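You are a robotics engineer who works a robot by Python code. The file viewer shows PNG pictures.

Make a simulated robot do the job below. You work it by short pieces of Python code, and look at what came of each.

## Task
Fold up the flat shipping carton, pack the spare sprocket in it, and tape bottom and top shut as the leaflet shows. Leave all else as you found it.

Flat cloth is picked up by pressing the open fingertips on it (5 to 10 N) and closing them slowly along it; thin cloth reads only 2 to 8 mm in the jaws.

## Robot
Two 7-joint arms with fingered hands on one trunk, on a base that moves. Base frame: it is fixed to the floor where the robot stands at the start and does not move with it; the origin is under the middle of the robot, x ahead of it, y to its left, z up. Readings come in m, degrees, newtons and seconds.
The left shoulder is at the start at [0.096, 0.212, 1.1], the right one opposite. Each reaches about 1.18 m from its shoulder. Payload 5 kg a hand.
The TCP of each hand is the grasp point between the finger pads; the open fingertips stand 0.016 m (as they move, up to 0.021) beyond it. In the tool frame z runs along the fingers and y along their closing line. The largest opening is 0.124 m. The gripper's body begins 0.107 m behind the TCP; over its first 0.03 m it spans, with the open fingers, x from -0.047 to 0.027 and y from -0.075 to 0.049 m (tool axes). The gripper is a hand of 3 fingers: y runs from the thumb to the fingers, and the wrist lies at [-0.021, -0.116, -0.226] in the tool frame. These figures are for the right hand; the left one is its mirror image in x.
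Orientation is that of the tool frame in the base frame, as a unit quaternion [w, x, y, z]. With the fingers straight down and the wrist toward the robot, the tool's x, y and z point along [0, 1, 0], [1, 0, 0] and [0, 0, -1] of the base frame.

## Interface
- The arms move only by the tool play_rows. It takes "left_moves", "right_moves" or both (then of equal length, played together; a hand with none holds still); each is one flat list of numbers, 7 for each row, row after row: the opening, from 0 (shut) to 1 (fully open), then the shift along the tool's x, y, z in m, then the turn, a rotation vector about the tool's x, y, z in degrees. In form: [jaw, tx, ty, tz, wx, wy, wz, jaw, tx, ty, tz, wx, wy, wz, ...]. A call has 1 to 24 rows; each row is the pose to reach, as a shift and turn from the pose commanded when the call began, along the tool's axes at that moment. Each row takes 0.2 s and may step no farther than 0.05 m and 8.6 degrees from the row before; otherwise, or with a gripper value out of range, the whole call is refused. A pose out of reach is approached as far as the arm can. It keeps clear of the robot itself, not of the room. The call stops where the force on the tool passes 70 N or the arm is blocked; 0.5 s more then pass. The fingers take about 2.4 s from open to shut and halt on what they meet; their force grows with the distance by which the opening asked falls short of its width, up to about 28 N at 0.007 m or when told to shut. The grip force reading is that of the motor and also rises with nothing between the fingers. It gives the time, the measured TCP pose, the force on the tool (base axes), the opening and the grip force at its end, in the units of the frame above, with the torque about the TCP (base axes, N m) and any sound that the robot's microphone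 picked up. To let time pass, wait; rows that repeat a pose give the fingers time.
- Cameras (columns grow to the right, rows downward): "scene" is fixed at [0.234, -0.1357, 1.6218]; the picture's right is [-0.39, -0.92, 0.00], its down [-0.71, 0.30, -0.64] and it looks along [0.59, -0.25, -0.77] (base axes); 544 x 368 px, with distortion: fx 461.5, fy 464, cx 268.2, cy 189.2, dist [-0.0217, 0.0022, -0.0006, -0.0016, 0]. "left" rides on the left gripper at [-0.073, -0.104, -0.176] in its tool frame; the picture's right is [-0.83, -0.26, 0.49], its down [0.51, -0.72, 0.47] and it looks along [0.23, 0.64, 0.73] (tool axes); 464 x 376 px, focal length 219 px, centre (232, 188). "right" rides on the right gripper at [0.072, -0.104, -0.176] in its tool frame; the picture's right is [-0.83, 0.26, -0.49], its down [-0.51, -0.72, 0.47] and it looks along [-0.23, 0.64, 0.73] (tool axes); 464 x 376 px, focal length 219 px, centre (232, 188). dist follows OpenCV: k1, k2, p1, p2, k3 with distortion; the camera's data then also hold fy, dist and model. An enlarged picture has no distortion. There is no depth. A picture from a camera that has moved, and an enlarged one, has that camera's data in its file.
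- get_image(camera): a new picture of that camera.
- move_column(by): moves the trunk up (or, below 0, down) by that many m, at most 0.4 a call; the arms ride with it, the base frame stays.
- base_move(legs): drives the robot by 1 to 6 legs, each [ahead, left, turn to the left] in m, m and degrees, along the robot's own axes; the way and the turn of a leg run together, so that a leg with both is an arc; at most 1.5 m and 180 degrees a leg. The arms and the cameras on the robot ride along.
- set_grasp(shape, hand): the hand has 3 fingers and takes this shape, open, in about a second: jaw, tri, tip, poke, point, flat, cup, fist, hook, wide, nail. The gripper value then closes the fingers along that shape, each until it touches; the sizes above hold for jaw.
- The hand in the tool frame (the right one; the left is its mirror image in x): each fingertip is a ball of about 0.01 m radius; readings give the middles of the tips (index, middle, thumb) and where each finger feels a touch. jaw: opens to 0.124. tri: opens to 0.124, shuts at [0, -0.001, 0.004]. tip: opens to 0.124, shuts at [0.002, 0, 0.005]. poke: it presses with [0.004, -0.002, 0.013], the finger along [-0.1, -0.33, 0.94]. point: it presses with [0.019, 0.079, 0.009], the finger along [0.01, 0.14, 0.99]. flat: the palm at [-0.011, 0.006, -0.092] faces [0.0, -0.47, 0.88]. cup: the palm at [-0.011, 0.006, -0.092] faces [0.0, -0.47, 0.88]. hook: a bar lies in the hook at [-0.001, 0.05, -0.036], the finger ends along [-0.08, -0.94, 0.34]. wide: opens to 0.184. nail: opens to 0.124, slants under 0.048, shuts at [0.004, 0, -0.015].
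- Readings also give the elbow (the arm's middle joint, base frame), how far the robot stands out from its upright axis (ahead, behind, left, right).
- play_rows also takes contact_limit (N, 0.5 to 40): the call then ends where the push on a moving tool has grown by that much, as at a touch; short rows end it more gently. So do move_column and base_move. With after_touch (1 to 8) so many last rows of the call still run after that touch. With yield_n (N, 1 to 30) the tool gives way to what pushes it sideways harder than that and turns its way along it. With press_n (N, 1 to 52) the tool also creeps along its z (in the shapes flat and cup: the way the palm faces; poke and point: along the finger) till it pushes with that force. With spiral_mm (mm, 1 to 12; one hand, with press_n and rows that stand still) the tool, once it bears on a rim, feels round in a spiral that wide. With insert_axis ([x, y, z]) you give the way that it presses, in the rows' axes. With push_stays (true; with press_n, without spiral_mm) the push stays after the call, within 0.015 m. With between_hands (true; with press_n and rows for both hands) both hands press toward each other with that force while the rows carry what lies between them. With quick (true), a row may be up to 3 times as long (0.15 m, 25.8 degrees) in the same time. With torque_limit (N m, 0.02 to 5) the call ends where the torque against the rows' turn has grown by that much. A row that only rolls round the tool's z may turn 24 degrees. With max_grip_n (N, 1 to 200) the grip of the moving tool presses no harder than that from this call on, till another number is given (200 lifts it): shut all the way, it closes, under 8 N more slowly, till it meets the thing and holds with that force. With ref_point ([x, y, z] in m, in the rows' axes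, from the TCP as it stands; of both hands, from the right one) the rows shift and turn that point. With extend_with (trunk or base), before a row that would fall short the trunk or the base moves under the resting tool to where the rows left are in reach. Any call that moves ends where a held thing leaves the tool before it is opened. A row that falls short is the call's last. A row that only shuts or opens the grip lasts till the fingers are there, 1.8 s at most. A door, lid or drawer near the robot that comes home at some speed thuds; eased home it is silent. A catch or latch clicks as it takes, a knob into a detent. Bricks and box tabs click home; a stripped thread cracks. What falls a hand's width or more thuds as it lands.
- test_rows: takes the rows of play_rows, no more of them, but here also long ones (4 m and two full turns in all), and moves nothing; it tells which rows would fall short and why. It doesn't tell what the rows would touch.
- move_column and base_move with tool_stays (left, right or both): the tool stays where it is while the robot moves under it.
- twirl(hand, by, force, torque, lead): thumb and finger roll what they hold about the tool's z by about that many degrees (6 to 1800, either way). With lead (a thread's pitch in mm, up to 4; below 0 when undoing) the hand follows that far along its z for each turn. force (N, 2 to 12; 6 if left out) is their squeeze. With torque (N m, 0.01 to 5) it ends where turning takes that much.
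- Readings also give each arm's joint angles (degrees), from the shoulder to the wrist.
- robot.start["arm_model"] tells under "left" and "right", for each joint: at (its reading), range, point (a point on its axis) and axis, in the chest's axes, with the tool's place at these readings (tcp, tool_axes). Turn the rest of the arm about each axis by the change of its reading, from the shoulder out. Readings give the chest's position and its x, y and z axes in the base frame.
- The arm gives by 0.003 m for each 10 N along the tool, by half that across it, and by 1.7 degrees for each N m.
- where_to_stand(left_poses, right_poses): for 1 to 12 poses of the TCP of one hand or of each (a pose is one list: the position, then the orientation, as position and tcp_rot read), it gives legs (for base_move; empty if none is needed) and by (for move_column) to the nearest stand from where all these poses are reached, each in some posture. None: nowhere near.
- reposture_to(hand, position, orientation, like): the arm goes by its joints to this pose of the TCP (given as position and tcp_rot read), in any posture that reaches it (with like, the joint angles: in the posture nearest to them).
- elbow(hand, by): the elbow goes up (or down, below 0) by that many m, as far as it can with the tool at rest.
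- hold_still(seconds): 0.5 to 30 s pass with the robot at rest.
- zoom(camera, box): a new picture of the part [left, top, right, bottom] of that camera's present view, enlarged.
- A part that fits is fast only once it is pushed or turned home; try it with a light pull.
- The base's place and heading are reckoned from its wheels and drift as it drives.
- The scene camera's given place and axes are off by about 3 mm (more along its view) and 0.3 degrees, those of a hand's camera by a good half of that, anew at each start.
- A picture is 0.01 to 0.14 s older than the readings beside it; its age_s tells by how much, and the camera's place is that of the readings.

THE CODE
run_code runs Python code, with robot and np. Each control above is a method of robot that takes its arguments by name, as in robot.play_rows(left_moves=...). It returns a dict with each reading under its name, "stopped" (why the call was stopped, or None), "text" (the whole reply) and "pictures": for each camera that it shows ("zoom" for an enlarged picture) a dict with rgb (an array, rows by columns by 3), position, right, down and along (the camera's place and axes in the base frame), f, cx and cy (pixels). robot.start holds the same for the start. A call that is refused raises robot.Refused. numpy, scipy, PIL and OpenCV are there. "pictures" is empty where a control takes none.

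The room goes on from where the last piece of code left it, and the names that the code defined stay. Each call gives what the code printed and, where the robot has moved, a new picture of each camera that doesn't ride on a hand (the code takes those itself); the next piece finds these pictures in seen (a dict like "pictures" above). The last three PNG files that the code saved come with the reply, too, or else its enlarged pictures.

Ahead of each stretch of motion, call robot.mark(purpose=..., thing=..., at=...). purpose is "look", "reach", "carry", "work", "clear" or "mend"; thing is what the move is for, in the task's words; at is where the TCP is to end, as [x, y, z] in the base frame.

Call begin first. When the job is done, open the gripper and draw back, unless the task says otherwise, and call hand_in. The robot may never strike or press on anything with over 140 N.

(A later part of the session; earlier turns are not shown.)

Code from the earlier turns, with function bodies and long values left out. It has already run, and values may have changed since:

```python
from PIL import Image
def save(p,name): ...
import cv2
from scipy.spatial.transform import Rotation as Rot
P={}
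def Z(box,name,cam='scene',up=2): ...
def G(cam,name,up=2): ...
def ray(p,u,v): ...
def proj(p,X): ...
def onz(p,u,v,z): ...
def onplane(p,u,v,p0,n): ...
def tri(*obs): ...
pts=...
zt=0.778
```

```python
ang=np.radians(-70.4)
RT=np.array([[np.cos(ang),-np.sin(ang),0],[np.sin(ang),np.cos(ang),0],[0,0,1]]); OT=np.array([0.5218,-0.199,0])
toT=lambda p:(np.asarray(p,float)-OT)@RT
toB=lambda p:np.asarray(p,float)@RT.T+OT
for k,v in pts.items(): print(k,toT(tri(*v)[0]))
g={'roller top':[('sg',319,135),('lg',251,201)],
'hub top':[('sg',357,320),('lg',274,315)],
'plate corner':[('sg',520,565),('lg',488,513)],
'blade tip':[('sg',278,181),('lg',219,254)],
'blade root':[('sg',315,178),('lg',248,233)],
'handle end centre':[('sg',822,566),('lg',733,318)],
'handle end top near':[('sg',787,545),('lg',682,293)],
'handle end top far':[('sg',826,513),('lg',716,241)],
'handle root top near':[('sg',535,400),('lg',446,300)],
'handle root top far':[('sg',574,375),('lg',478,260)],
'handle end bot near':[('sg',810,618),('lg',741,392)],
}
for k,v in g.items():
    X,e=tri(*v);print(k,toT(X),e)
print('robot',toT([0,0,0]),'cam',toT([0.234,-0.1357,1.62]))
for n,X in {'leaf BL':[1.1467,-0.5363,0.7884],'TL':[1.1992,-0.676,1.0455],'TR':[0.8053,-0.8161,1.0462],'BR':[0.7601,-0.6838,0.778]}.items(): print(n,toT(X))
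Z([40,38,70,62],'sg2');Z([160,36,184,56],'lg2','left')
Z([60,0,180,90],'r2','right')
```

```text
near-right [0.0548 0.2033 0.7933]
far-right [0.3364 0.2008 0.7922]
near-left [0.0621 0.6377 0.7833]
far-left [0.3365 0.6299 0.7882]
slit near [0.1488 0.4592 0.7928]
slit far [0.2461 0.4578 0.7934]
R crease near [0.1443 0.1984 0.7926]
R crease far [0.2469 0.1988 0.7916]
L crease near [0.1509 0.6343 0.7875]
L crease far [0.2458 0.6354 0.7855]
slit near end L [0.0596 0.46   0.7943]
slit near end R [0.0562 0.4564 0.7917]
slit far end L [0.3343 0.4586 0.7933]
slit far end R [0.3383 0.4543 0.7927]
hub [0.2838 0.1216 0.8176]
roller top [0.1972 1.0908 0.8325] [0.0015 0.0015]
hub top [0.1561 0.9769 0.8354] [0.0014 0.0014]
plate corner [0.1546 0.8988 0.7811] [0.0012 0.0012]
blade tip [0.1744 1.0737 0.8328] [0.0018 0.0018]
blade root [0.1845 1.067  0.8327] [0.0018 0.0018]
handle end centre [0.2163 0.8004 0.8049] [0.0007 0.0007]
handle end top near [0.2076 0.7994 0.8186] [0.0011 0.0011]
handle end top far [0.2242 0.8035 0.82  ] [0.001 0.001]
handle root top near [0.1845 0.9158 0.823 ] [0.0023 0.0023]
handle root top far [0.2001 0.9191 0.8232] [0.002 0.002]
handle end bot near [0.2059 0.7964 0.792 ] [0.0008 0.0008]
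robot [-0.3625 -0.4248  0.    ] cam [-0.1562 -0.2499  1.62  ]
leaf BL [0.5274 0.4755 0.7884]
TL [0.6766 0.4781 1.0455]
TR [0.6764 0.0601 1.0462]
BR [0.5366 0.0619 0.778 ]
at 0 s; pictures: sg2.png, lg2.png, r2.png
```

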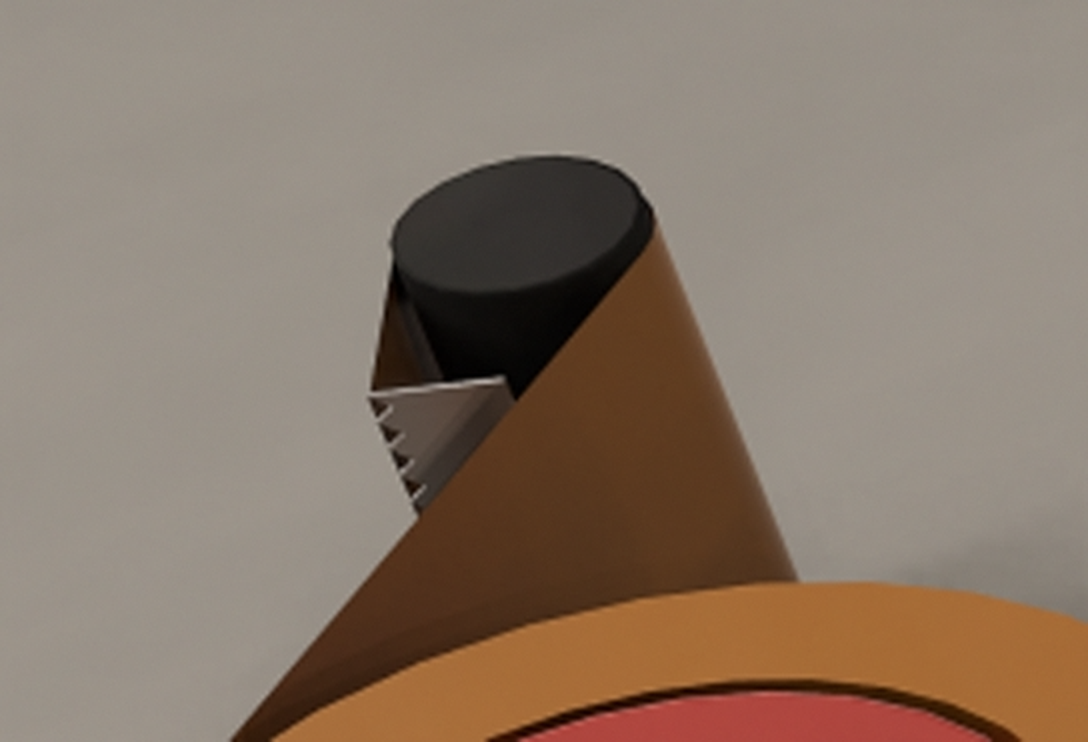

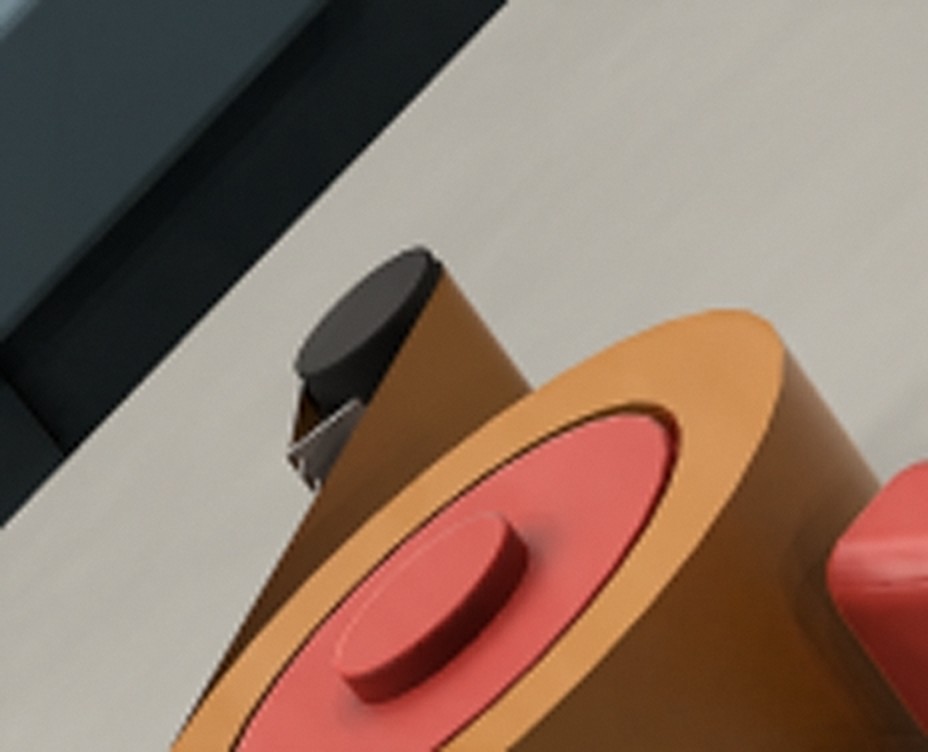

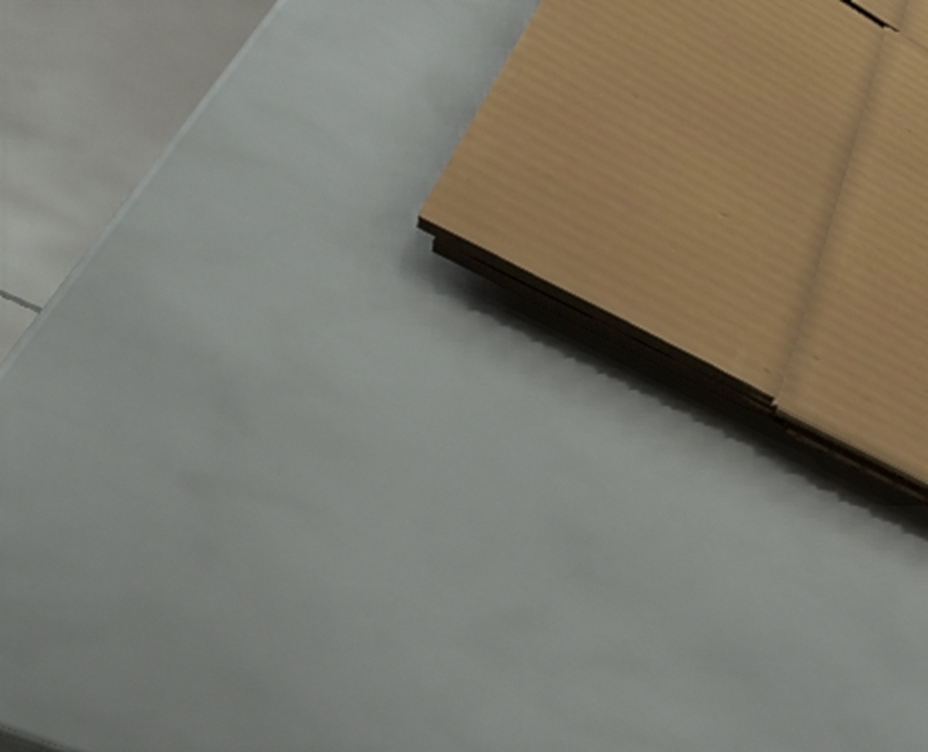

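```python
from scipy.optimize import least_squares
AM=robot.start['arm_model']
def q2R(q): return Rot.from_quat([q[1],q[2],q[3],q[0]]).as_matrix()
def R2q(R):
    x,y,z,w=Rot.from_matrix(R).as_quat(); return [float(w),float(x),float(y),float(z)]
def rv(ax,deg):
    ax=np.asarray(ax,float); return Rot.from_rotvec(ax/np.linalg.norm(ax)*np.radians(deg)).as_matrix()
def fk(h,q):
    m=AM[h];R=np.eye(3);t=np.zeros(3);js=[]
    for i in range(7):
        p=np.array(m['point'][i]);js.append(R@p+t)
        Ri=rv(m['axis'][i],q[i]-m['at'][i]); t=t+R@(p-Ri@p); R=R@Ri
    return R@np.array(m['tcp'])+t, R@np.array(m['tool_axes']).T, np.array(js)
S=robot.start
for h in ['left','right']:
    C=np.array(S['chest axes']).T;c=np.array(S['chest position'])
    p,R,js=fk(h,S[h+'_joint angles']);print(h,C@p+c,S[h+'_position']);print(js@C.T+c)
    print('in tool',(js-p)@R)
    for q in ([0,0,0,2,0,0,0],[0,0,0,90,0,0,0]):
        p,R,js=fk(h,q);print(q,p,R.T.round(2).tolist(),js[[3,5]])
print(onz('sg',470,535,0.781)@RT-OT@RT,toT(onz('sg',520,565,0.781)),toT(onz('sg',607,512,0.781)))
for n,(u,v) in {'rollL':(190,358),'rollR':(530,305),'rollT':(390,237),'rollB':(325,432)}.items(): print(n,toT(onz('sg',u,v,0.831)))
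for n,(u,v) in {'rL':(392,245),'rR':(640,200),'rT':(540,156),'rB':(490,293),'blade tip':(369,397),'blade root':(503,377)}.items(): print(n,toT(onz('sg2',u,v,0.8325)))
for n,(u,v) in {'sL':(790,545),'sR':(1018,545),'sT':(905,453),'sB':(905,644)}.items(): print(n,toT(onz('s1',u,v,0.784)))
for n,(u,v) in {'hL':(861,515),'hR':(949,515)}.items(): print(n,toT(onz('s1',u,v,0.8176)))
print([x for x in dir(robot) if not x.startswith('_')])
```

```text
left [ 0.5958 -0.0786  0.922 ] [0.5976, -0.0769, 0.9211]
[[ 0.0963  0.1263  1.1011]
 [ 0.0963  0.2101  1.1011]
 [ 0.2249  0.2616  1.0635]
 [ 0.5402  0.3504  0.9855]
 [ 0.5448  0.2139  1.0364]
 [ 0.4804 -0.0575  1.1477]
 [ 0.5134 -0.0574  1.1037]]
in tool [[ 0.205  -0.4998 -0.1781]
 [ 0.2888 -0.4998 -0.178 ]
 [ 0.3402 -0.3712 -0.1406]
 [ 0.4291 -0.0558 -0.063 ]
 [ 0.2927 -0.0513 -0.114 ]
 [ 0.0214 -0.1157 -0.2255]
 [ 0.0213 -0.0827 -0.1816]]
[0, 0, 0, 2, 0, 0, 0] [ 0.0009  0.1903 -1.172 ] [[-0.0, 1.0, -0.0], [0.82, 0.0, -0.57], [-0.57, -0.0, -0.82]] [[ 0.0559  0.2117 -0.4784]
 [ 0.0354  0.2117 -0.921 ]]
[0, 0, 0, 90, 0, 0, 0] [ 0.7472  0.1903 -0.5576] [[0.0, 1.0, -0.0], [0.6, -0.0, 0.8], [0.8, -0.0, -0.6]] [[ 0.0559  0.2117 -0.4784]
 [ 0.4975  0.2117 -0.5144]]
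right [ 0.3958 -0.5081  0.899 ] [0.396, -0.5063, 0.8978]
[[ 0.0963 -0.1296  1.1011]
 [ 0.0963 -0.2133  1.1011]
 [ 0.06   -0.2945  1.2138]
 [-0.0008 -0.5085  1.4666]
 [ 0.0981 -0.537   1.3633]
 [ 0.2798 -0.5293  1.1243]
 [ 0.3129 -0.5293  1.0805]]
in tool [[ 0.3784 -0.2993 -0.2028]
 [ 0.2947 -0.2993 -0.2027]
 [ 0.2135 -0.3355 -0.3155]
 [-0.0007 -0.3959 -0.5682]
 [-0.0291 -0.2972 -0.4647]
 [-0.0213 -0.1157 -0.2255]
 [-0.0213 -0.0827 -0.1817]]
[0, 0, 0, 2, 0, 0, 0] [ 0.0009 -0.1903 -1.1722] [[0.0, 1.0, 0.0], [0.82, -0.0, -0.57], [-0.57, 0.0, -0.82]] [[ 0.0559 -0.2117 -0.4784]
 [ 0.0354 -0.2116 -0.9211]]
[0, 0, 0, 90, 0, 0, 0] [ 0.7473 -0.1904 -0.5576] [[-0.0, 1.0, 0.0], [0.6, -0.0, 0.8], [0.8, -0.0, -0.6]] [[ 0.0559 -0.2117 -0.4784]
 [ 0.4975 -0.2117 -0.5143]]
[0.1487 0.9247 0.781 ] [0.1534 0.8991 0.781 ] [0.1882 0.9049 0.781 ]
rollL [0.1067 1.0013 0.831 ]
rollR [0.2025 0.9528 0.831 ]
rollT [0.1863 1.0201 0.831 ]
rollB [0.1212 0.9345 0.831 ]
rL [0.1848 1.0961 0.8325]
rR [0.2063 1.0869 0.8325]
rT [0.2026 1.1008 0.8325]
rB [0.1881 1.0818 0.8325]
blade tip [0.1714 1.0731 0.8325]
blade root [0.1825 1.0675 0.8325]
sL [0.2377 0.1649 0.784 ]
sR [0.3315 0.0788 0.784 ]
sT [0.3308 0.1669 0.784 ]
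sB [0.2395 0.0764 0.784 ]
hL [0.2637 0.1366 0.8176]
hR [0.2989 0.1042 0.8176]
['Refused', 'start']
at 0 s; pictures: none, as the robot has not moved
```

```python
ST=dict(robot.start)
def show(r,keys=('position','wrist_force','moment','width')):
    print('t',r.get('time'),'stopped:',r.get('stopped'))
    for h in ('left','right'):
        if h+'_position' in r:
            print(' ',h,'T',toT(r[h+'_position']),'F',np.array(r[h+'_wrist_force'])@RT,'M',np.array(r[h+'_moment'])@RT,'w',r[h+'_width'],'g',r[h+'_gripper_force'],'q',r[h+'_joint angles'])
goal=toB([-0.47,0.47,0])[:2]-np.array([0.0003,-0.0012]); th=np.radians(-70.4)
v=rv([0,0,1],35.2)[:2,:2]@goal*(abs(th)/2)/np.sin(abs(th)/2)
print(goal,v)
robot.mark(purpose='reach',thing='flat shipping carton',at=toB([0.13,0.39,0.92]).tolist())
r=robot.base_move(legs=[[float(v[0]),float(v[1]),-70.4]])
print(r['text']); ST=r; print(toT([*r['robot x, y, heading'][:2],0]))
```

```text
[0.8066 0.4026] [0.4551 0.8462]
time: 7.5
left_position: [0.9139, -0.2053, 0.9211]
left_tcp_rot: [0.0, 0.987, 0.161, 0.0]
left_wrist_force: [0.3, -0.2, -0.1]
left_moment: [-0.01, 0.0, 0.02]
left_width: 0.1239
left_gripper_force: 0.0
left_shape: jaw
left_fingertips: [[-0.0091, 0.0711, 0.0044], [0.016, 0.0715, 0.0045], [0.0, -0.0718, 0.002]]
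left_joint angles: [109.2, 21.0, -68.0, 127.8, 47.1, -115.2, 86.7]
left_elbow: [1.3019, -0.0158, 0.988]
right_position: [0.4424, -0.1508, 0.8975]
right_tcp_rot: [0.001, 0.987, 0.161, 0.0]
right_wrist_force: [-0.7, -0.5, 1.4]
right_moment: [0.0, 0.01, 0.04]
right_width: 0.1236
right_gripper_force: 0.1
right_shape: jaw
right_fingertips: [[0.0096, 0.0711, 0.0037], [-0.0161, 0.0718, 0.005], [0.0007, -0.072, 0.0023]]
right_joint angles: [53.3, 145.6, -57.0, 142.4, 33.3, -1.5, 83.4]
right_elbow: [0.3168, 0.224, 1.47]
trunk travel left (down, up): [-0.289, 0.274]
robot x, y, heading: [0.7953, 0.3871, -71.4]
stands out: [0.692, 0.295, 0.438, 0.614]
chest position: [0.8218, 0.31, 1.1125]
chest axes: [[0.2583, -0.7723, -0.5803], [0.9483, 0.3174, -0.0003], [0.1844, -0.5502, 0.8144]]
cut short: leg 1
[-0.4604  0.4543  0.    ]
at 7 s; pictures: scene
```

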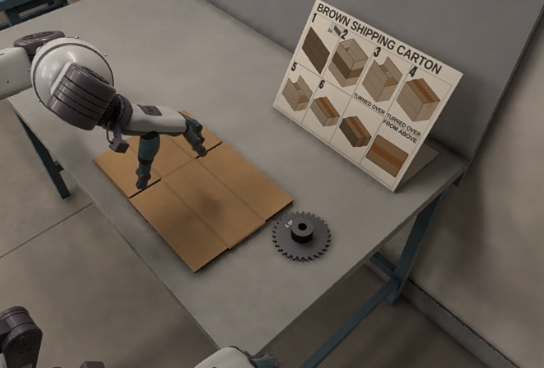

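```python
print({k:v for k,v in r.items() if k not in('text','pictures') and not k.startswith(('left','right'))})
G('left','l2',3);G('right','r2',3);Z([60,60,260,220],'s2')
print({k:v for k,v in P['s2'].items() if k not in('rgb','im')})
```

```text
{'stopped': None, 'time': 7.5, 'trunk travel left (down, up)': [-0.289, 0.274], 'robot x, y, heading': [0.7953, 0.3871, -71.4], 'stands out': [0.692, 0.295, 0.438, 0.614], 'chest position': [0.8218, 0.31, 1.1125], 'chest axes': [[0.2583, -0.7723, -0.5803], [0.9483, 0.3174, -0.0003], [0.1844, -0.5502, 0.8144]], 'cut short': 'leg 1'}
{'position': array([ 0.234 , -0.1357,  1.6218]), 'right': array([-0.3901, -0.9208,  0.    ]), 'down': array([-0.7063,  0.2992, -0.6416]), 'along': array([ 0.5908, -0.2503, -0.767 ]), 'f': 1072.4, 'cx': 524.1, 'cy': 299.6, 'age_s': 0.104, 'up': 2}
at 7 s; pictures: l2.png, r2.png, s2.png
```

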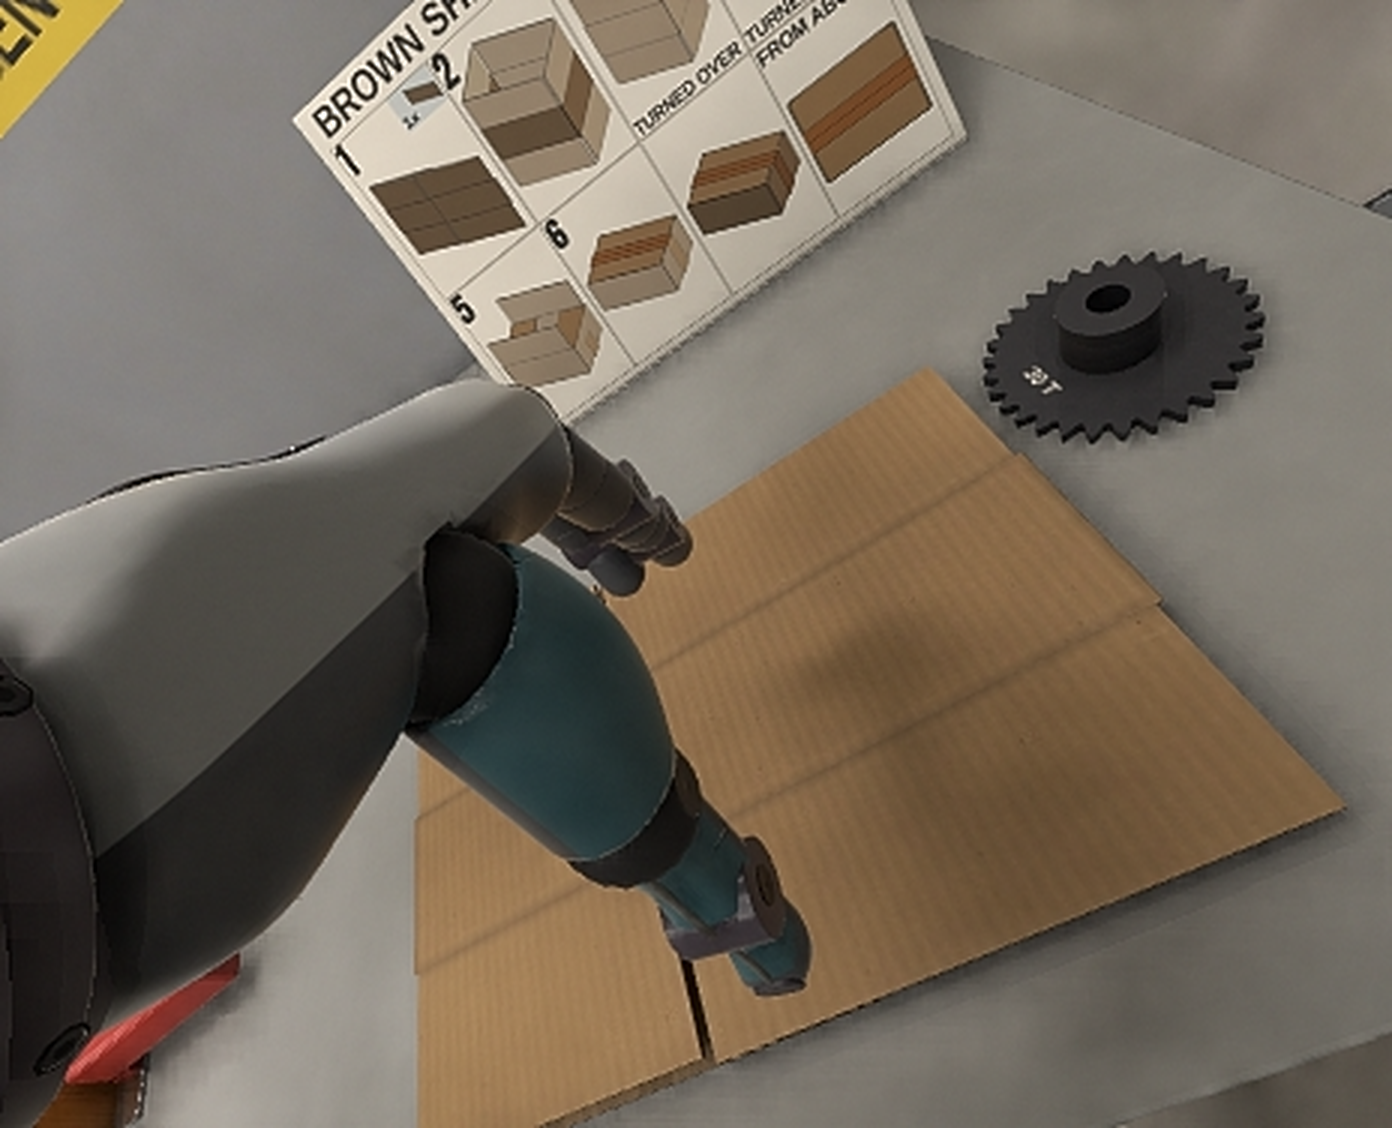

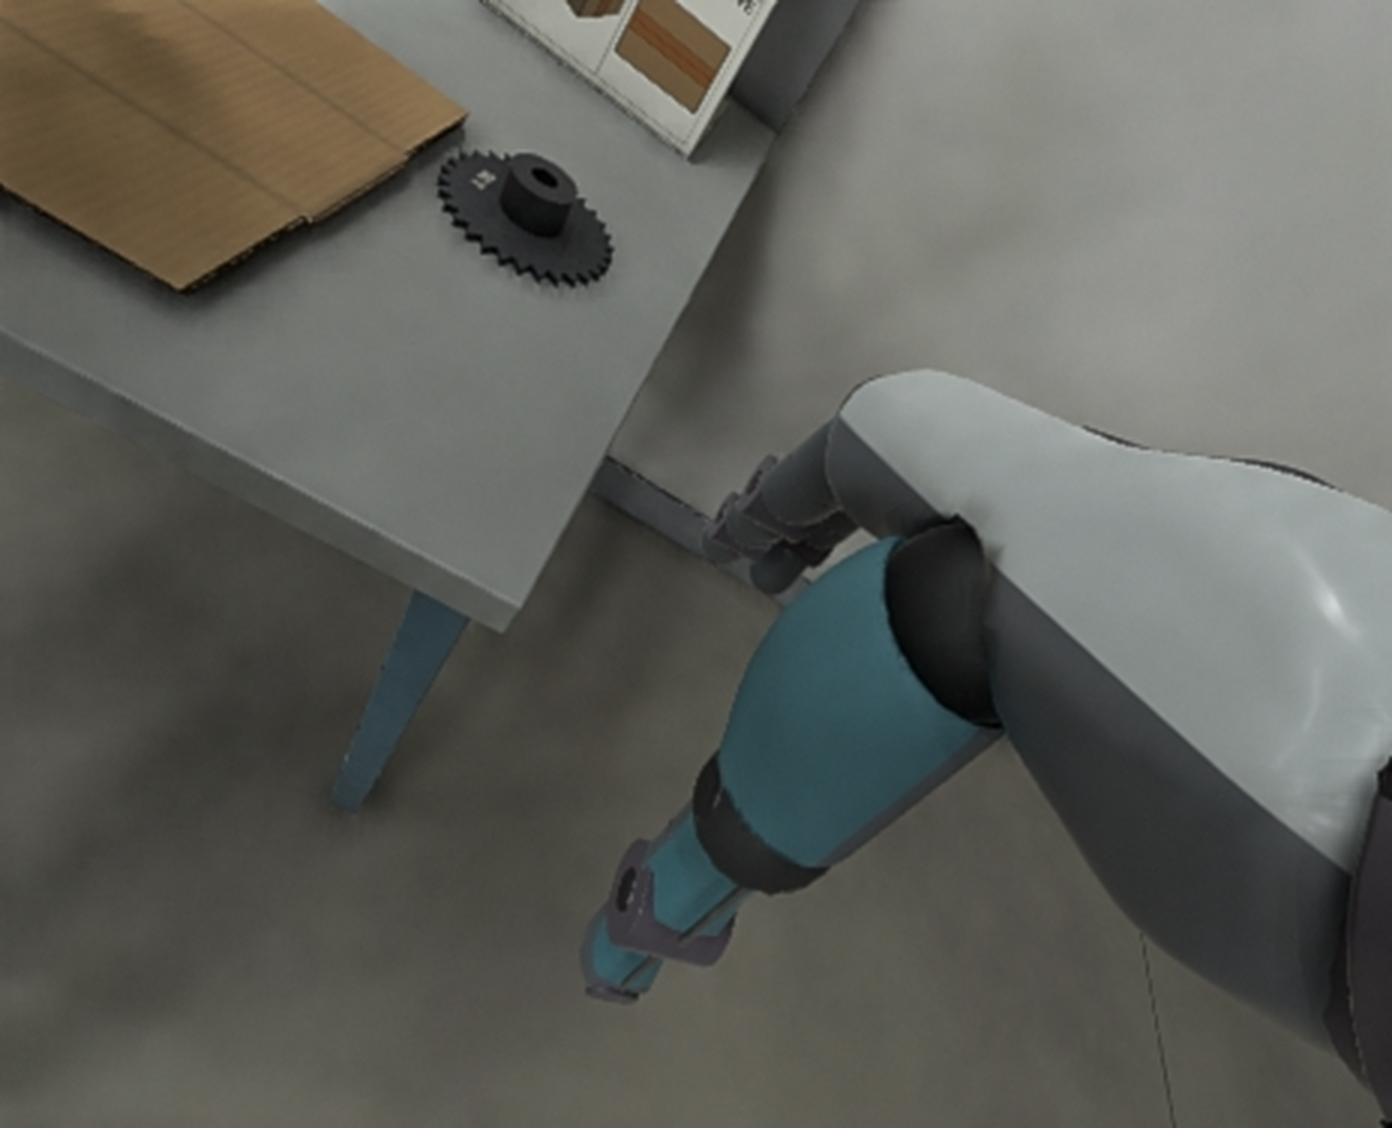

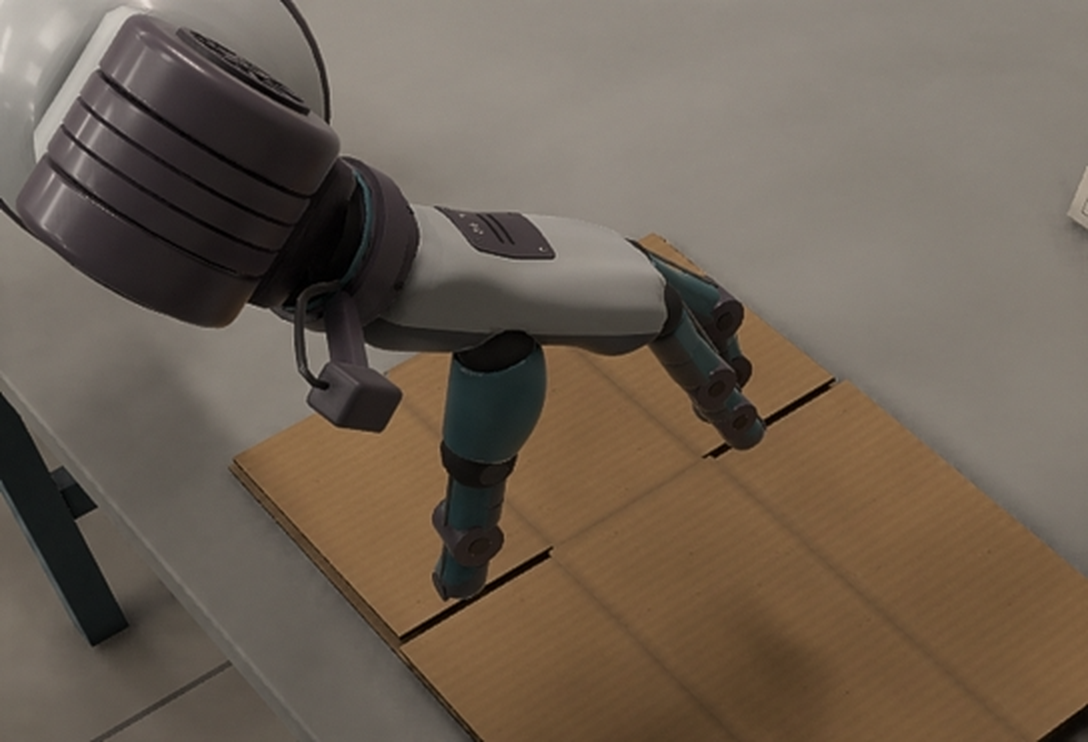

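```python
Z([290,70,460,290],'l3','left',3);Z([40,10,220,110],'r3','right',3);Z([110,250,260,376],'l4','left',2)
```

```text
at 7 s; pictures: l3.png, r3.png, l4.png
```

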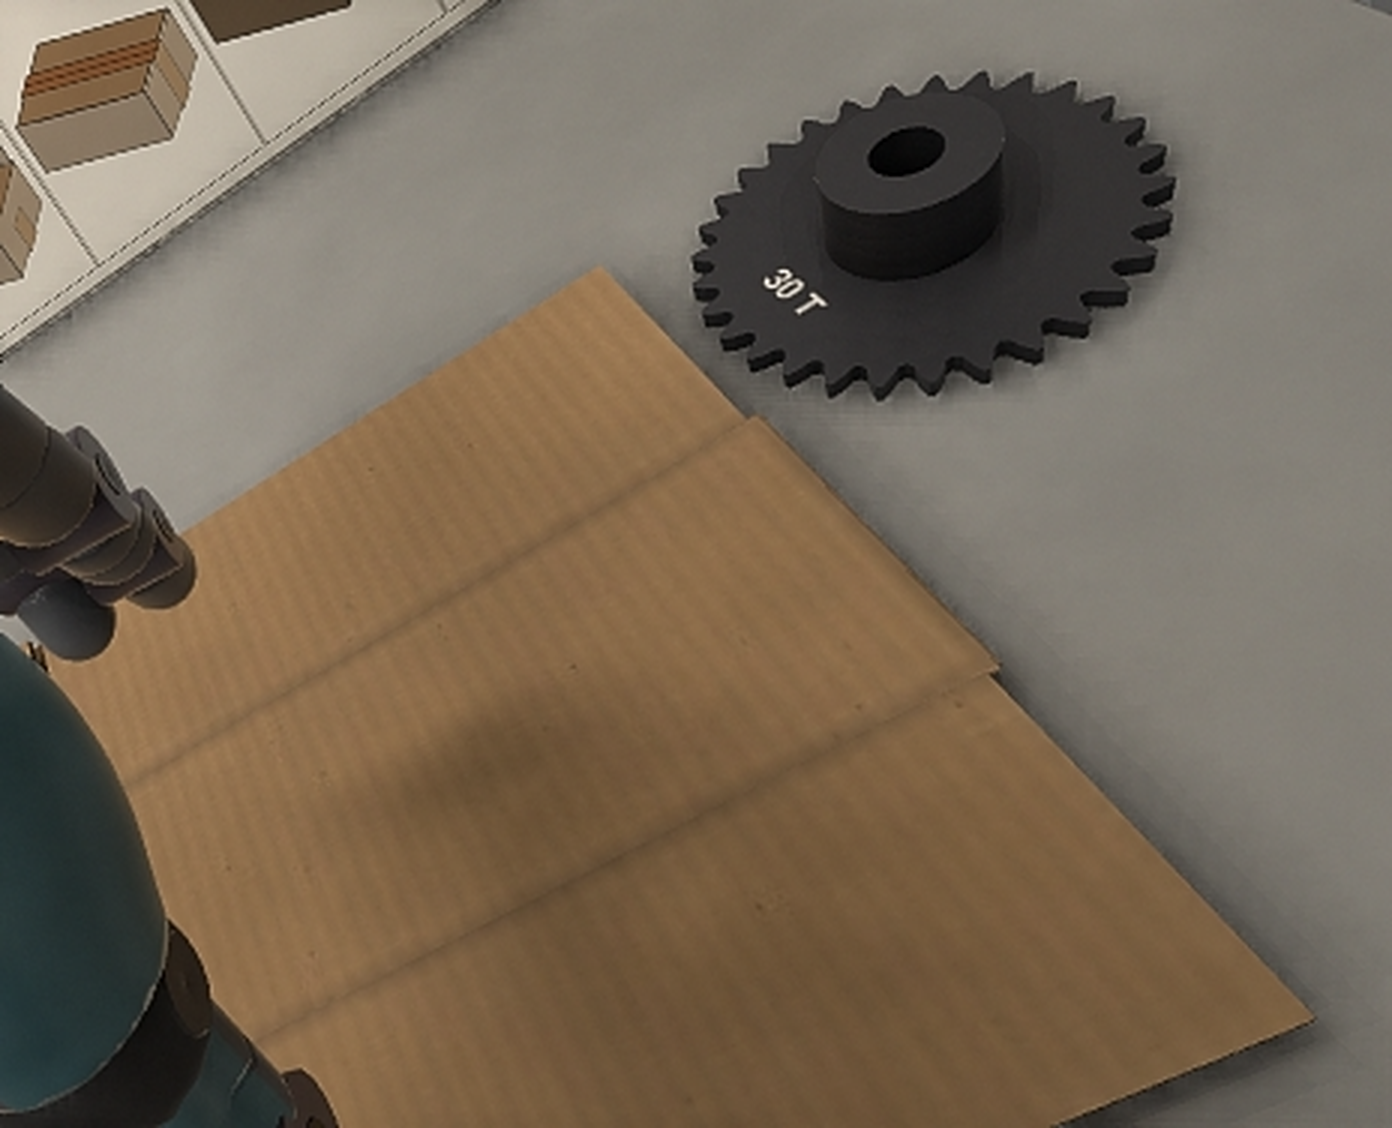

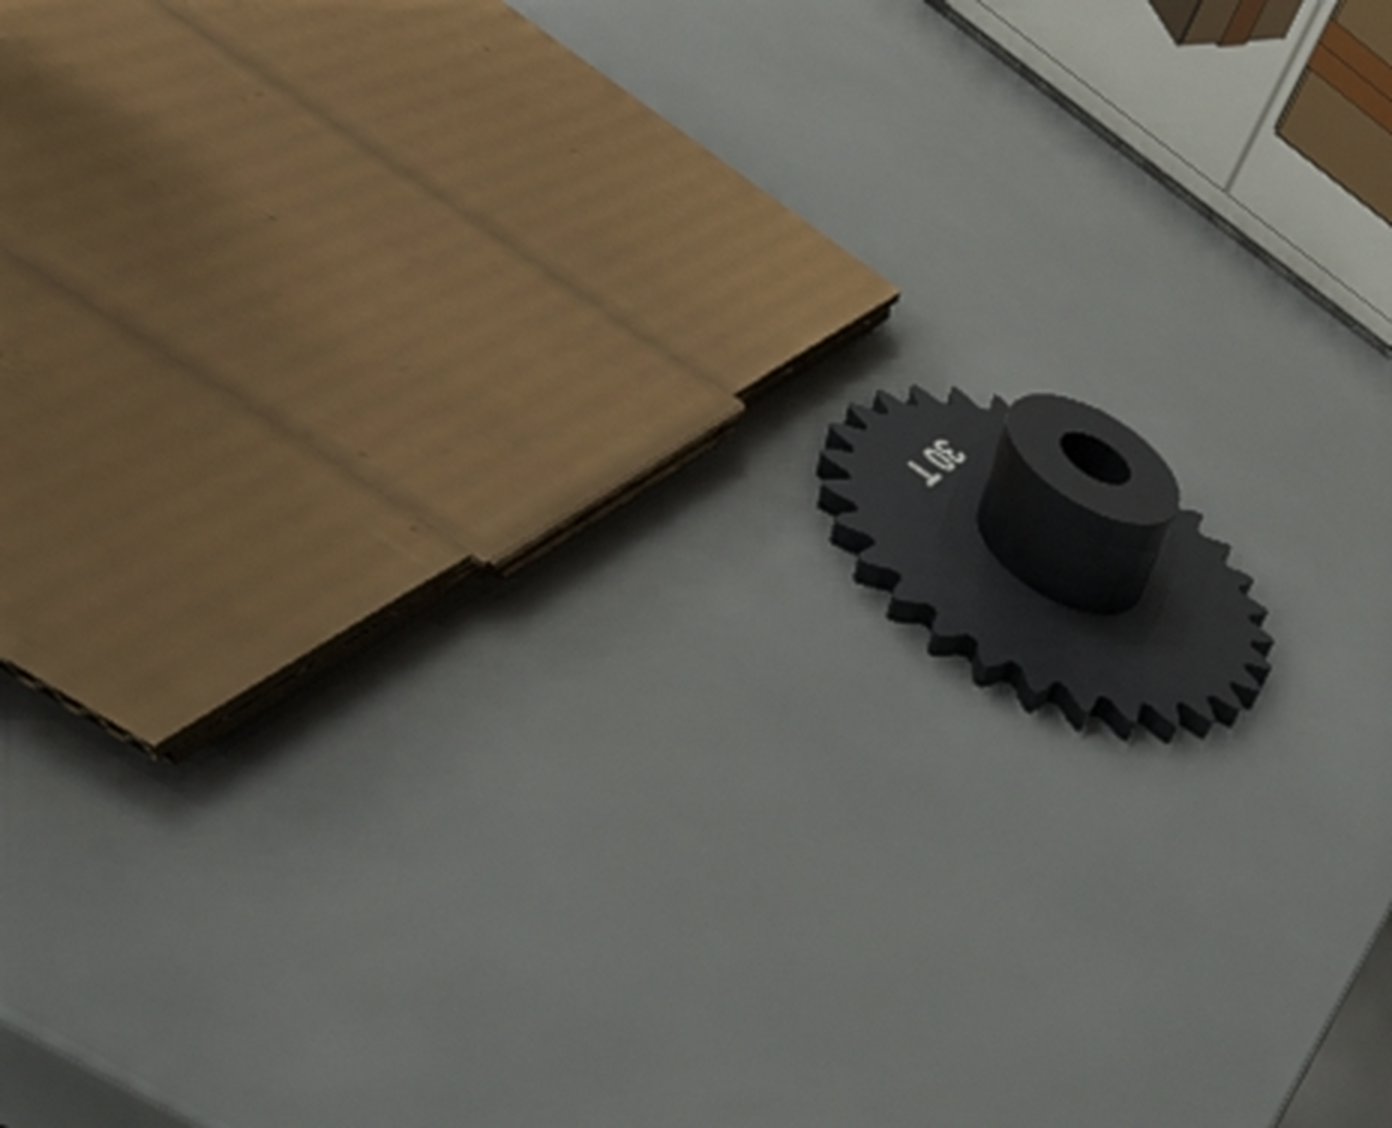

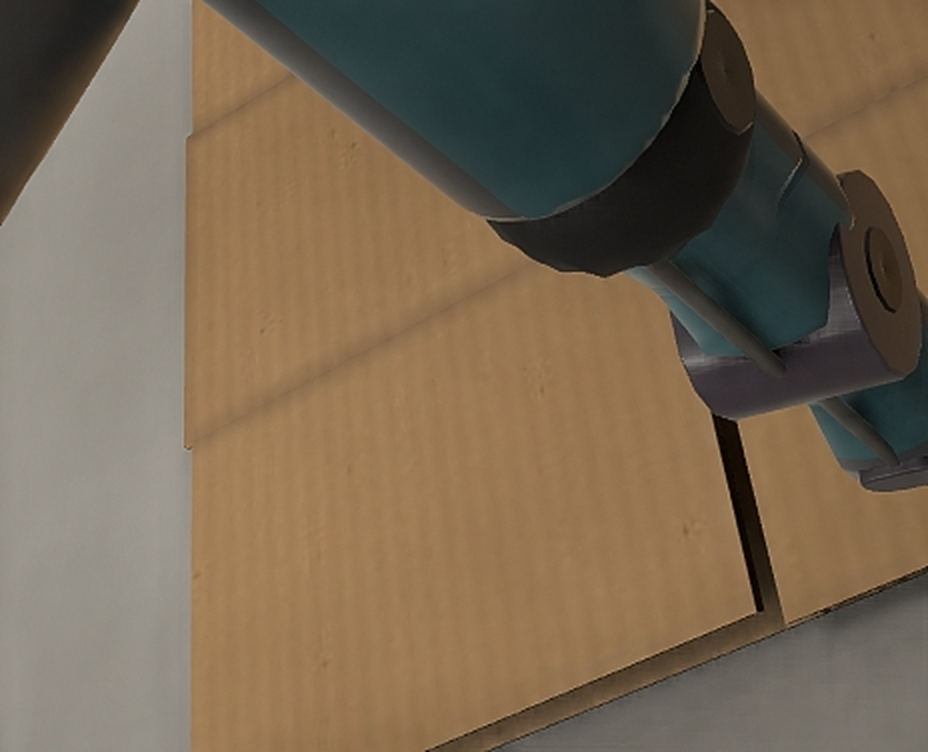

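```python
obs={k:list(v) for k,v in pts.items()}
obs['near-right']+= [('l3',1313,1018),('r3',158,747)]
obs['far-right']+= [('l3',601,266),('r3',899,294)]
obs['R crease near']+=[('l3',999,666),('r3',488,563)]
obs['R crease far']+=[('l3',759,415),('r3',744,405)]
obs['hub']+=[('l3',906,151),('r3',1095,458)]
obs['L crease near']+=[('l4',184,448)]
obs['L crease far']+=[('l4',187,138)]
obs['slit near end L']+=[('l4',757,611)]
obs['slit near end R']+=[('l4',786,626)]
obs['table corner']=[('s0',716,1100),('l0',1200,857),('r0',99,256),('r2',518,607)]
obs['leaf TL']=[('r0',1121,48),('l2',292,122),('s0',949,-3)]
obs['leaf BR']=[('s0',1183,574),('l2',968,137),('r2',691,157)]
for k,v in g.items(): obs[k]=v
camof=lambda n:{'s':'scene','l':'left','r':'right'}[n[0]]
after={'l2','r2','l3','r3','l4'}
def corr(p,c,drift):
    # c: 6 params in camera axes; drift (dx,dy,dth) takes the room frame to the present odometry frame
    M=np.array([p['right'],p['down'],p['along']]).T; U,_,Vt=np.linalg.svd(M); M=U@Vt
    pos=np.array(p['position'])+M@c[:3]; M=M@Rot.from_rotvec(c[3:]).as_matrix()
    if drift is not None:
        Rz=Rot.from_rotvec([0,0,drift[2]]).as_matrix(); c0=np.array([0.9,-0.25,0])
        pos=Rz@(pos-c0)+c0+np.array([drift[0],drift[1],0]); M=Rz@M
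    q=dict(p);q.update(position=pos,right=M[:,0],down=M[:,1],along=M[:,2]);return q
names=list(obs); X0=np.array([tri(*[o for o in obs[k] if o[0] not in after])[0] for k in names])
def res(x):
    cs={'scene':x[0:6],'left':x[6:12],'right':x[12:18]};dr=x[18:21];X=x[21:].reshape(-1,3);out=[]
    cache={}
    for k,Xk in zip(names,X):
        for n,u,v in obs[k]:
            if n not in cache: cache[n]=corr(P[n],cs[camof(n)],None if n in after else dr)
            out+=list((proj(cache[n],Xk)-[u,v])/2.0)
    out+=list(x[0:3]/[.003,.003,.005])+list(x[3:6]/.005)+list(x[6:9]/.0018)+list(x[9:12]/.003)+list(x[12:15]/.0018)+list(x[15:18]/.003)
    return np.array(out)
sol=least_squares(res,np.r_[np.zeros(21),X0.ravel()],loss='soft_l1',x_scale=0.003)
x=sol.x;print(x[:18].reshape(3,6),x[18:21],np.sqrt(np.mean(sol.fun**2)))
CS={'scene':x[0:6].copy(),'left':x[6:12].copy(),'right':x[12:18].copy()};DR=x[18:21].copy()
XP={k:toT(X) for k,X in zip(names,x[21:].reshape(-1,3))}
for k in names: print(k,XP[k])
```

```text
Traceback (most recent call last):
  File "code12", line 36, in <module>
    sol=least_squares(res,np.r_[np.zeros(21),X0.ravel()],loss='soft_l1',x_scale=0.003)
  File "code12", line 33, in res
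    out+=list((proj(cache[n],Xk)-[u,v])/2.0)
               ~~~~^^^^^^^^^^^^^
  File "code4", line 34, in proj
    return np.squeeze(np.stack([(x*p['f']+p['cx']+.5)*up-.5,(y*p.get('fy',p['f'])+p['cy']+.5)*up-.5],1))
                      ~~~~~~~~^^^^^^^^^^^^^^^^^^^^^^^^^^^^^^^^^^^^^^^^^^^^^^^^^^^^^^^^^^^^^^^^^^^^^^^^^
<run_path>.BrokenOff: this piece has run for an hour
at 7 s; pictures: none, as the robot has not moved
```

```python
import time
x=np.r_[np.zeros(21),X0.ravel()]
t0=time.time();r0=res(x);print(time.time()-t0)
for it in range(5):
    r0=res(x);J=np.array([(res(x+1e-5*e)-r0)/1e-5 for e in np.eye(len(x))]).T
    w=1/np.sqrt(np.maximum(1,np.abs(r0)/1.5)) if it>1 else np.ones(len(r0))
    x=x-np.linalg.lstsq(J*w[:,None],r0*w,rcond=None)[0]
    print(it,np.sqrt(np.mean(r0**2)),time.time()-t0)
    if time.time()-t0>60: break
print(x[:18].reshape(3,6),x[18:21])
CS={'scene':x[0:6].copy(),'left':x[6:12].copy(),'right':x[12:18].copy()};DR=x[18:21].copy()
XP={k:toT(X) for k,X in zip(names,x[21:].reshape(-1,3))}
for k in names: print(k,XP[k])
```

```text
0.009062051773071289
0 53.29211191238624 0.8080165386199951
1 36.64104230325168 1.7399451732635498
2 28.379609713918658 2.349066972732544
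3 24.958875053492353 3.0324325561523438
4 24.51519805396363 3.8492512702941895
[[-0.0008 -0.0004 -0.0026  0.001   0.0005  0.0031]
 [ 0.0002 -0.0008 -0.0013 -0.002  -0.0011 -0.0004]
 [-0.0011  0.0002  0.0012 -0.0035 -0.0023 -0.0001]] [-0.0011 -0.0007  0.0021]
near-right [0.0558 0.2048 0.7889]
far-right [0.3393 0.2023 0.7884]
near-left [0.0632 0.6442 0.7799]
far-left [0.3398 0.6375 0.7827]
slit near [0.1508 0.4647 0.7877]
slit far [0.2486 0.4626 0.7886]
R crease near [0.1461 0.2007 0.7885]
R crease far [0.2487 0.1995 0.7886]
L crease near [0.153 0.641 0.784]
L crease far [0.2488 0.6422 0.7818]
slit near end L [0.0613 0.4644 0.7909]
slit near end R [0.0571 0.4591 0.7897]
slit far end L [0.3376 0.4635 0.7884]
slit far end R [0.3416 0.459  0.788 ]
hub [0.2869 0.1245 0.8118]
table corner [-0.0007 -0.0008  0.7733]
leaf TL [0.6853 0.4863 1.0408]
leaf BR [-14910133.8193  -6370765.2479  18218286.934 ]
roller top [0.199  1.1017 0.8298]
hub top [0.1576 0.9863 0.8329]
plate corner [0.1563 0.9081 0.7778]
blade tip [0.1759 1.0843 0.8302]
blade root [0.1862 1.0776 0.83  ]
handle end centre [0.2186 0.8086 0.8017]
handle end top near [0.2099 0.8075 0.8157]
handle end top far [0.2267 0.8116 0.8171]
handle root top near [0.1866 0.9248 0.8203]
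handle root top far [0.2023 0.9285 0.8204]
handle end bot near [0.2082 0.8048 0.7886]
at 7 s; pictures: none, as the robot has not moved
```

```python
X0=np.array([tri(*obs[k])[0] for k in names])
x=np.r_[np.zeros(21),X0.ravel()]
for it in range(6):
    r0=res(x);J=np.array([(res(x+1e-5*e)-r0)/1e-5 for e in np.eye(len(x))]).T
    w=1/np.sqrt(np.maximum(1,np.abs(r0)/1.5)) if it>1 else np.ones(len(r0))
    x=x-np.linalg.lstsq(J*w[:,None],r0*w,rcond=None)[0]
print(np.sqrt(np.mean(r0**2)))
print(x[:18].reshape(3,6),x[18:21])
CS={'scene':x[0:6].copy(),'left':x[6:12].copy(),'right':x[12:18].copy()};DR=x[18:21].copy()
XP={k:toT(X) for k,X in zip(names,x[21:].reshape(-1,3))}
for k in names: print(k,XP[k])
```

```text
0.5738148704634507
[[-0.0007 -0.     -0.0022  0.0015  0.0003  0.0033]
 [-0.     -0.0007 -0.0012 -0.0017 -0.0008 -0.0006]
 [-0.0009  0.0003  0.0012 -0.0036 -0.0025 -0.0001]] [-0.0013 -0.0008  0.0021]
near-right [0.0559 0.2048 0.7887]
far-right [0.3395 0.2023 0.7883]
near-left [0.0634 0.6442 0.7798]
far-left [0.3401 0.6376 0.7826]
slit near [0.1508 0.4646 0.7876]
slit far [0.2488 0.4626 0.7885]
R crease near [0.1462 0.2007 0.7884]
R crease far [0.2489 0.1995 0.7885]
L crease near [0.1531 0.6408 0.7841]
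L crease far [0.2488 0.642  0.7818]
slit near end L [0.0615 0.4645 0.7907]
slit near end R [0.0572 0.4592 0.7896]
slit far end L [0.3378 0.4635 0.7884]
slit far end R [0.3419 0.4589 0.7879]
hub [0.2871 0.1244 0.8117]
table corner [-0.0006 -0.0009  0.7732]
leaf TL [0.6855 0.4864 1.0407]
leaf BR [0.5387 0.0618 0.7784]
roller top [0.1993 1.1023 0.8296]
hub top [0.1578 0.9867 0.8328]
plate corner [0.1565 0.9084 0.7776]
blade tip [0.1762 1.0849 0.8301]
blade root [0.1865 1.0781 0.8299]
handle end centre [0.2189 0.8087 0.8017]
handle end top near [0.2101 0.8075 0.8157]
handle end top far [0.2269 0.8117 0.8171]
handle root top near [0.1868 0.9253 0.8202]
handle root top far [0.2025 0.9287 0.8203]
handle end bot near [0.2084 0.8049 0.7885]
at 7 s; pictures: none, as the robot has not moved
```

```python
def fixp(p,cam):
    q=corr(p,CS[cam],DR if cam=='scene' else None)
    q['position']=toT(q['position'])
    for k in('right','down','along'): q[k]=q[k]@RT
    return q
def _store(p,cam,name,up,sv=True):
    p=fixp(dict(p),cam); im=Image.fromarray(np.asarray(p['rgb']).astype('uint8'))
    if up!=1: im=im.resize((im.width*up,im.height*up),Image.LANCZOS)
    if sv: im.save(name+'.png')
    p['up']=up;p['im']=im;P[name]=p;return p
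def Z(box,name,cam='scene',up=2,sv=True): return _store(robot.zoom(camera=cam,box=[int(b) for b in box])['pictures']['zoom'],cam,name,up,sv)
def G(cam,name,up=2,sv=True): return _store(robot.get_image(camera=cam)['pictures'][cam],cam,name,up,sv)
for n in list(P):
    if 'old_'+n not in P and not n.startswith('old_'):
        P['old_'+n]=P[n]; q=corr(P[n],CS[camof(n)],None if n in after else DR)
        q['position']=toT(q['position'])
        for k in('right','down','along'): q[k]=q[k]@RT
        P[n]=q
EX,EY,EZ=np.eye(3)
def nrm(v): v=np.asarray(v,float); return v/np.linalg.norm(v)
def frame(z,y):
    z=nrm(z);y=np.asarray(y,float);y=nrm(y-z*(y@z));return np.array([np.cross(y,z),y,z]).T
def meas(h,r=None):
    r=r or ST; return toT(r[h+'_position']),RT.T@q2R(r[h+'_tcp_rot'])
def chest(r=None):
    r=r or ST; C=RT.T@np.array(r['chest axes']).T; U,_,Vt=np.linalg.svd(C); return toT(r['chest position']),U@Vt
# fast FK with Jacobian
_A={h:(np.array(AM[h]['point']),np.array([nrm(a) for a in AM[h]['axis']]),np.array(AM[h]['at']),np.array(AM[h]['tcp']),np.array(AM[h]['tool_axes']).T,np.array(AM[h]['range'])) for h in AM}
def rod(a,t):
    K=np.array([[0,-a[2],a[1]],[a[2],0,-a[0]],[-a[1],a[0],0]]);return np.eye(3)+np.sin(t)*K+(1-np.cos(t))*K@K
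def fkj(h,q):
    pt,ax,at,tcp,TA,_=_A[h];R=np.eye(3);t=np.zeros(3);js=[];as_=[]
    for i in range(7):
        js.append(R@pt[i]+t);as_.append(R@ax[i]);Ri=rod(ax[i],np.radians(q[i]-at[i]));t=t+R@(pt[i]-Ri@pt[i]);R=R@Ri
    p=R@tcp+t;js=np.array(js);as_=np.array(as_)
    return p,R@TA,js,np.vstack([np.cross(as_,p-js).T,as_.T])
def logR(R): return cv2.Rodrigues(R)[0].ravel()
def ik(h,p,R,q0,ch=None,n=60,pull=0.15):
    c,C=ch or chest();pc=C.T@(p-c);Rc=C.T@R;q=np.array(q0,float);rg=_A[h][5];mid=rg.mean(1);half=(rg[:,1]-rg[:,0])/2
    for it in range(n):
        pp,RR,js,J=fkj(h,q);e=np.r_[pc-pp,0.3*logR(Rc@RR.T)];J=J*np.array([1,1,1,.3,.3,.3])[:,None]
        Jp=J.T@np.linalg.inv(J@J.T+1e-4*np.eye(6));dq=Jp@e
        if it<n-8:
            u=(q-mid)/half; dq+=(np.eye(7)-Jp@J)@(-pull*u**5*3/np.radians(half))
        m=np.abs(dq).max()
        if m>0.3:dq*=0.3/m
        q=np.clip(q+np.degrees(dq),rg[:,0],rg[:,1])
    pp,RR,js,J=fkj(h,q);err=np.linalg.norm(pc-pp)+0.3*np.linalg.norm(logR(Rc@RR.T))
    return q,err,np.minimum(q-rg[:,0],rg[:,1]-q).min(),js@C.T+c
ZT=0.774
c0,C0=chest();print(c0,C0)
RL_block=rv(EX,-15)@frame(-EZ,-EY); print('finger dir',RL_block@[0,.88,.47])
RR_open=frame([0,1,-1],[0,-1,-1])
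keys={'L block':('left',np.array([.195,.652,ZT+.011])-RL_block@[0,.132,-.024],RL_block),
'R open0':('right',np.array([.195,.197,ZT+.021]),RR_open),'R open90':('right',np.array([.195,.375,ZT+.19]),RR_open),
'L carry fwd':('left',np.array([.2,.645,ZT+.14]),frame(-EY,EX)),'L carry down':('left',np.array([.2,.645,ZT+.14]),frame(-EY,-EZ)),'L carry back':('left',np.array([.2,.645,ZT+.14]),frame(-EY,-EX)),
'R carry fwd':('right',np.array([.2,.37,ZT+.14]),frame(EY,EX)),'R carry down':('right',np.array([.2,.37,ZT+.14]),frame(EY,-EZ)),'R carry back':('right',np.array([.2,.37,ZT+.14]),frame(EY,-EX)),
'L gun':('left',np.array([.2,.89,ZT+.02]),frame(-EZ,[.98,.18,0])),'R spr':('right',np.array([.287,.124,ZT+.025]),frame(-EZ,EX))}
for dz in(0,0.15,0.27):
    print('dz',dz)
    for k,(h,p,R) in keys.items():
        q,e,m,js=ik(h,p,R,[60,50,-40,90,30,-30,30],(c0+[0,0,dz],C0));print('  ',k,q.round(0),round(e,4),round(m),js[3].round(2))
```

```text
[-0.3789  0.4534  1.1125] [[ 0.8142  0.0191  0.5802]
 [-0.0157  0.9998 -0.0108]
 [-0.5803 -0.0003  0.8144]]
finger dir [ 0.     -0.9717 -0.2262]
dz 0
   L block [ 70.  65. -41.  97. 119. -71. -76.] 0.0 44 [-0.2   1.09  0.93]
   R open0 [102.  64. -70. 115.  86. -87. 137.] 0.0 28 [-0.15 -0.18  1.02]
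   R open90 [133.  48. -86. 115. 102. -89. 158.] 0.0 14 [-0.03 -0.09  1.15]
   L carry fwd [ 35.  43.   2. 119. 108. -38.  36.] 0.0 25 [-0.32  0.99  0.75]
   L carry down [ 71.  65. -31. 111. 117. -72. 123.] 0.0 33 [-0.2   1.09  0.94]
   L carry back [ 98.  57. -70.  86. -15.  99.  -4.] 0.0 16 [-0.09  1.04  0.98]
   R carry fwd [ 52.  52. -29. 123.  95. -17.  51.] 0.0 21 [-0.26 -0.13  0.81]
   R carry down [ 80.  54. -42. 115. 107. -69. 135.] 0.0 29 [-0.14 -0.13  0.91]
   R carry back [ 98.  47. -69.  89. -18.  90.  -1.] 0.0 25 [-0.06 -0.09  0.95]
   L gun [ 57.  81. -28. 123.  50. -66.  55.] 0.0 21 [-0.29  1.13  1.03]
   R spr [ 86.  62. -51. 114.  49. -73.  45.] 0.0 30 [-0.17 -0.17  0.96]
dz 0.15
   L block [ 61.  57. -40.  86. 114. -69. -87.] 0.0 46 [-0.2   1.05  1.01]
   R open0 [ 76.  58. -55. 109.  71. -84. 132.] 0.0 31 [-0.18 -0.15  1.05]
   R open90 [113.  48. -81. 117.  86. -86. 157.] 0.0 15 [-0.03 -0.09  1.18]
   L carry fwd [ 31.  29.   4. 107. 109. -48.  16.] 0.0 37 [-0.35  0.9   0.83]
   L carry down [ 57.  58. -29. 105. 108. -70. 112.] 0.0 39 [-0.22  1.06  1.01]
   L carry back [ 94.  52. -80.  75. -19. 101. -19.] 0.0 14 [-0.07  1.02  1.09]
   R carry fwd [ 36.  31. -14. 111. 103. -33.  21.] 0.0 33 [-0.33  0.    0.84]
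   R carry down [ 64.  48. -37. 109.  98. -68. 123.] 0.0 35 [-0.19 -0.1   0.97]
   R carry back [ 93.  43. -78.  79. -22.  93. -15.] 0.0 22 [-0.05 -0.07  1.06]
   L gun [ 44.  72. -28. 116.  35. -58.  56.] 0.0 28 [-0.29  1.11  1.09]
   R spr [ 68.  56. -44. 108.  37. -64.  43.] 0.0 36 [-0.2  -0.14  1.02]
dz 0.27
   L block [ 58.  47. -38.  73. 109. -70. -97.] 0.0 45 [-0.2   1.    1.07]
   R open0 [ 60.  48. -42. 100.  58. -83. 123.] 0.0 32 [-0.21 -0.1   1.08]
   R open90 [ 91.  44. -69. 113.  70. -88. 152.] 0.0 20 [-0.06 -0.08  1.18]
   L carry fwd [ 31.  21.   5.  93. 111. -55.   0.] 0.0 44 [-0.36  0.84  0.92]
   L carry down [ 51.  51. -29.  96. 103. -69. 102.] 0.0 46 [-0.23  1.02  1.08]
   L carry back [ 91.  45. -87.  61. -21. 104. -31.] 0.0 11 [-0.05  0.97  1.17]
   R carry fwd [ 33.  19.  -8.  97. 107. -44.   2.] 0.0 42 [-0.35  0.09  0.92]
   R carry down [ 56.  41. -35.  99.  93. -68. 112.] 0.0 45 [-0.21 -0.06  1.03]
   R carry back [ 90.  37. -84.  65. -23.  96. -26.] 0.0 19 [-0.04 -0.02  1.14]
   L gun [ 39.  62. -29. 107.  26. -52.  53.] 0.0 37 [-0.3   1.08  1.13]
   R spr [ 59.  49. -42.  99.  29. -56.  40.] 0.0 45 [-0.22 -0.11  1.08]
at 7 s; pictures: none, as the robot has not moved
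```

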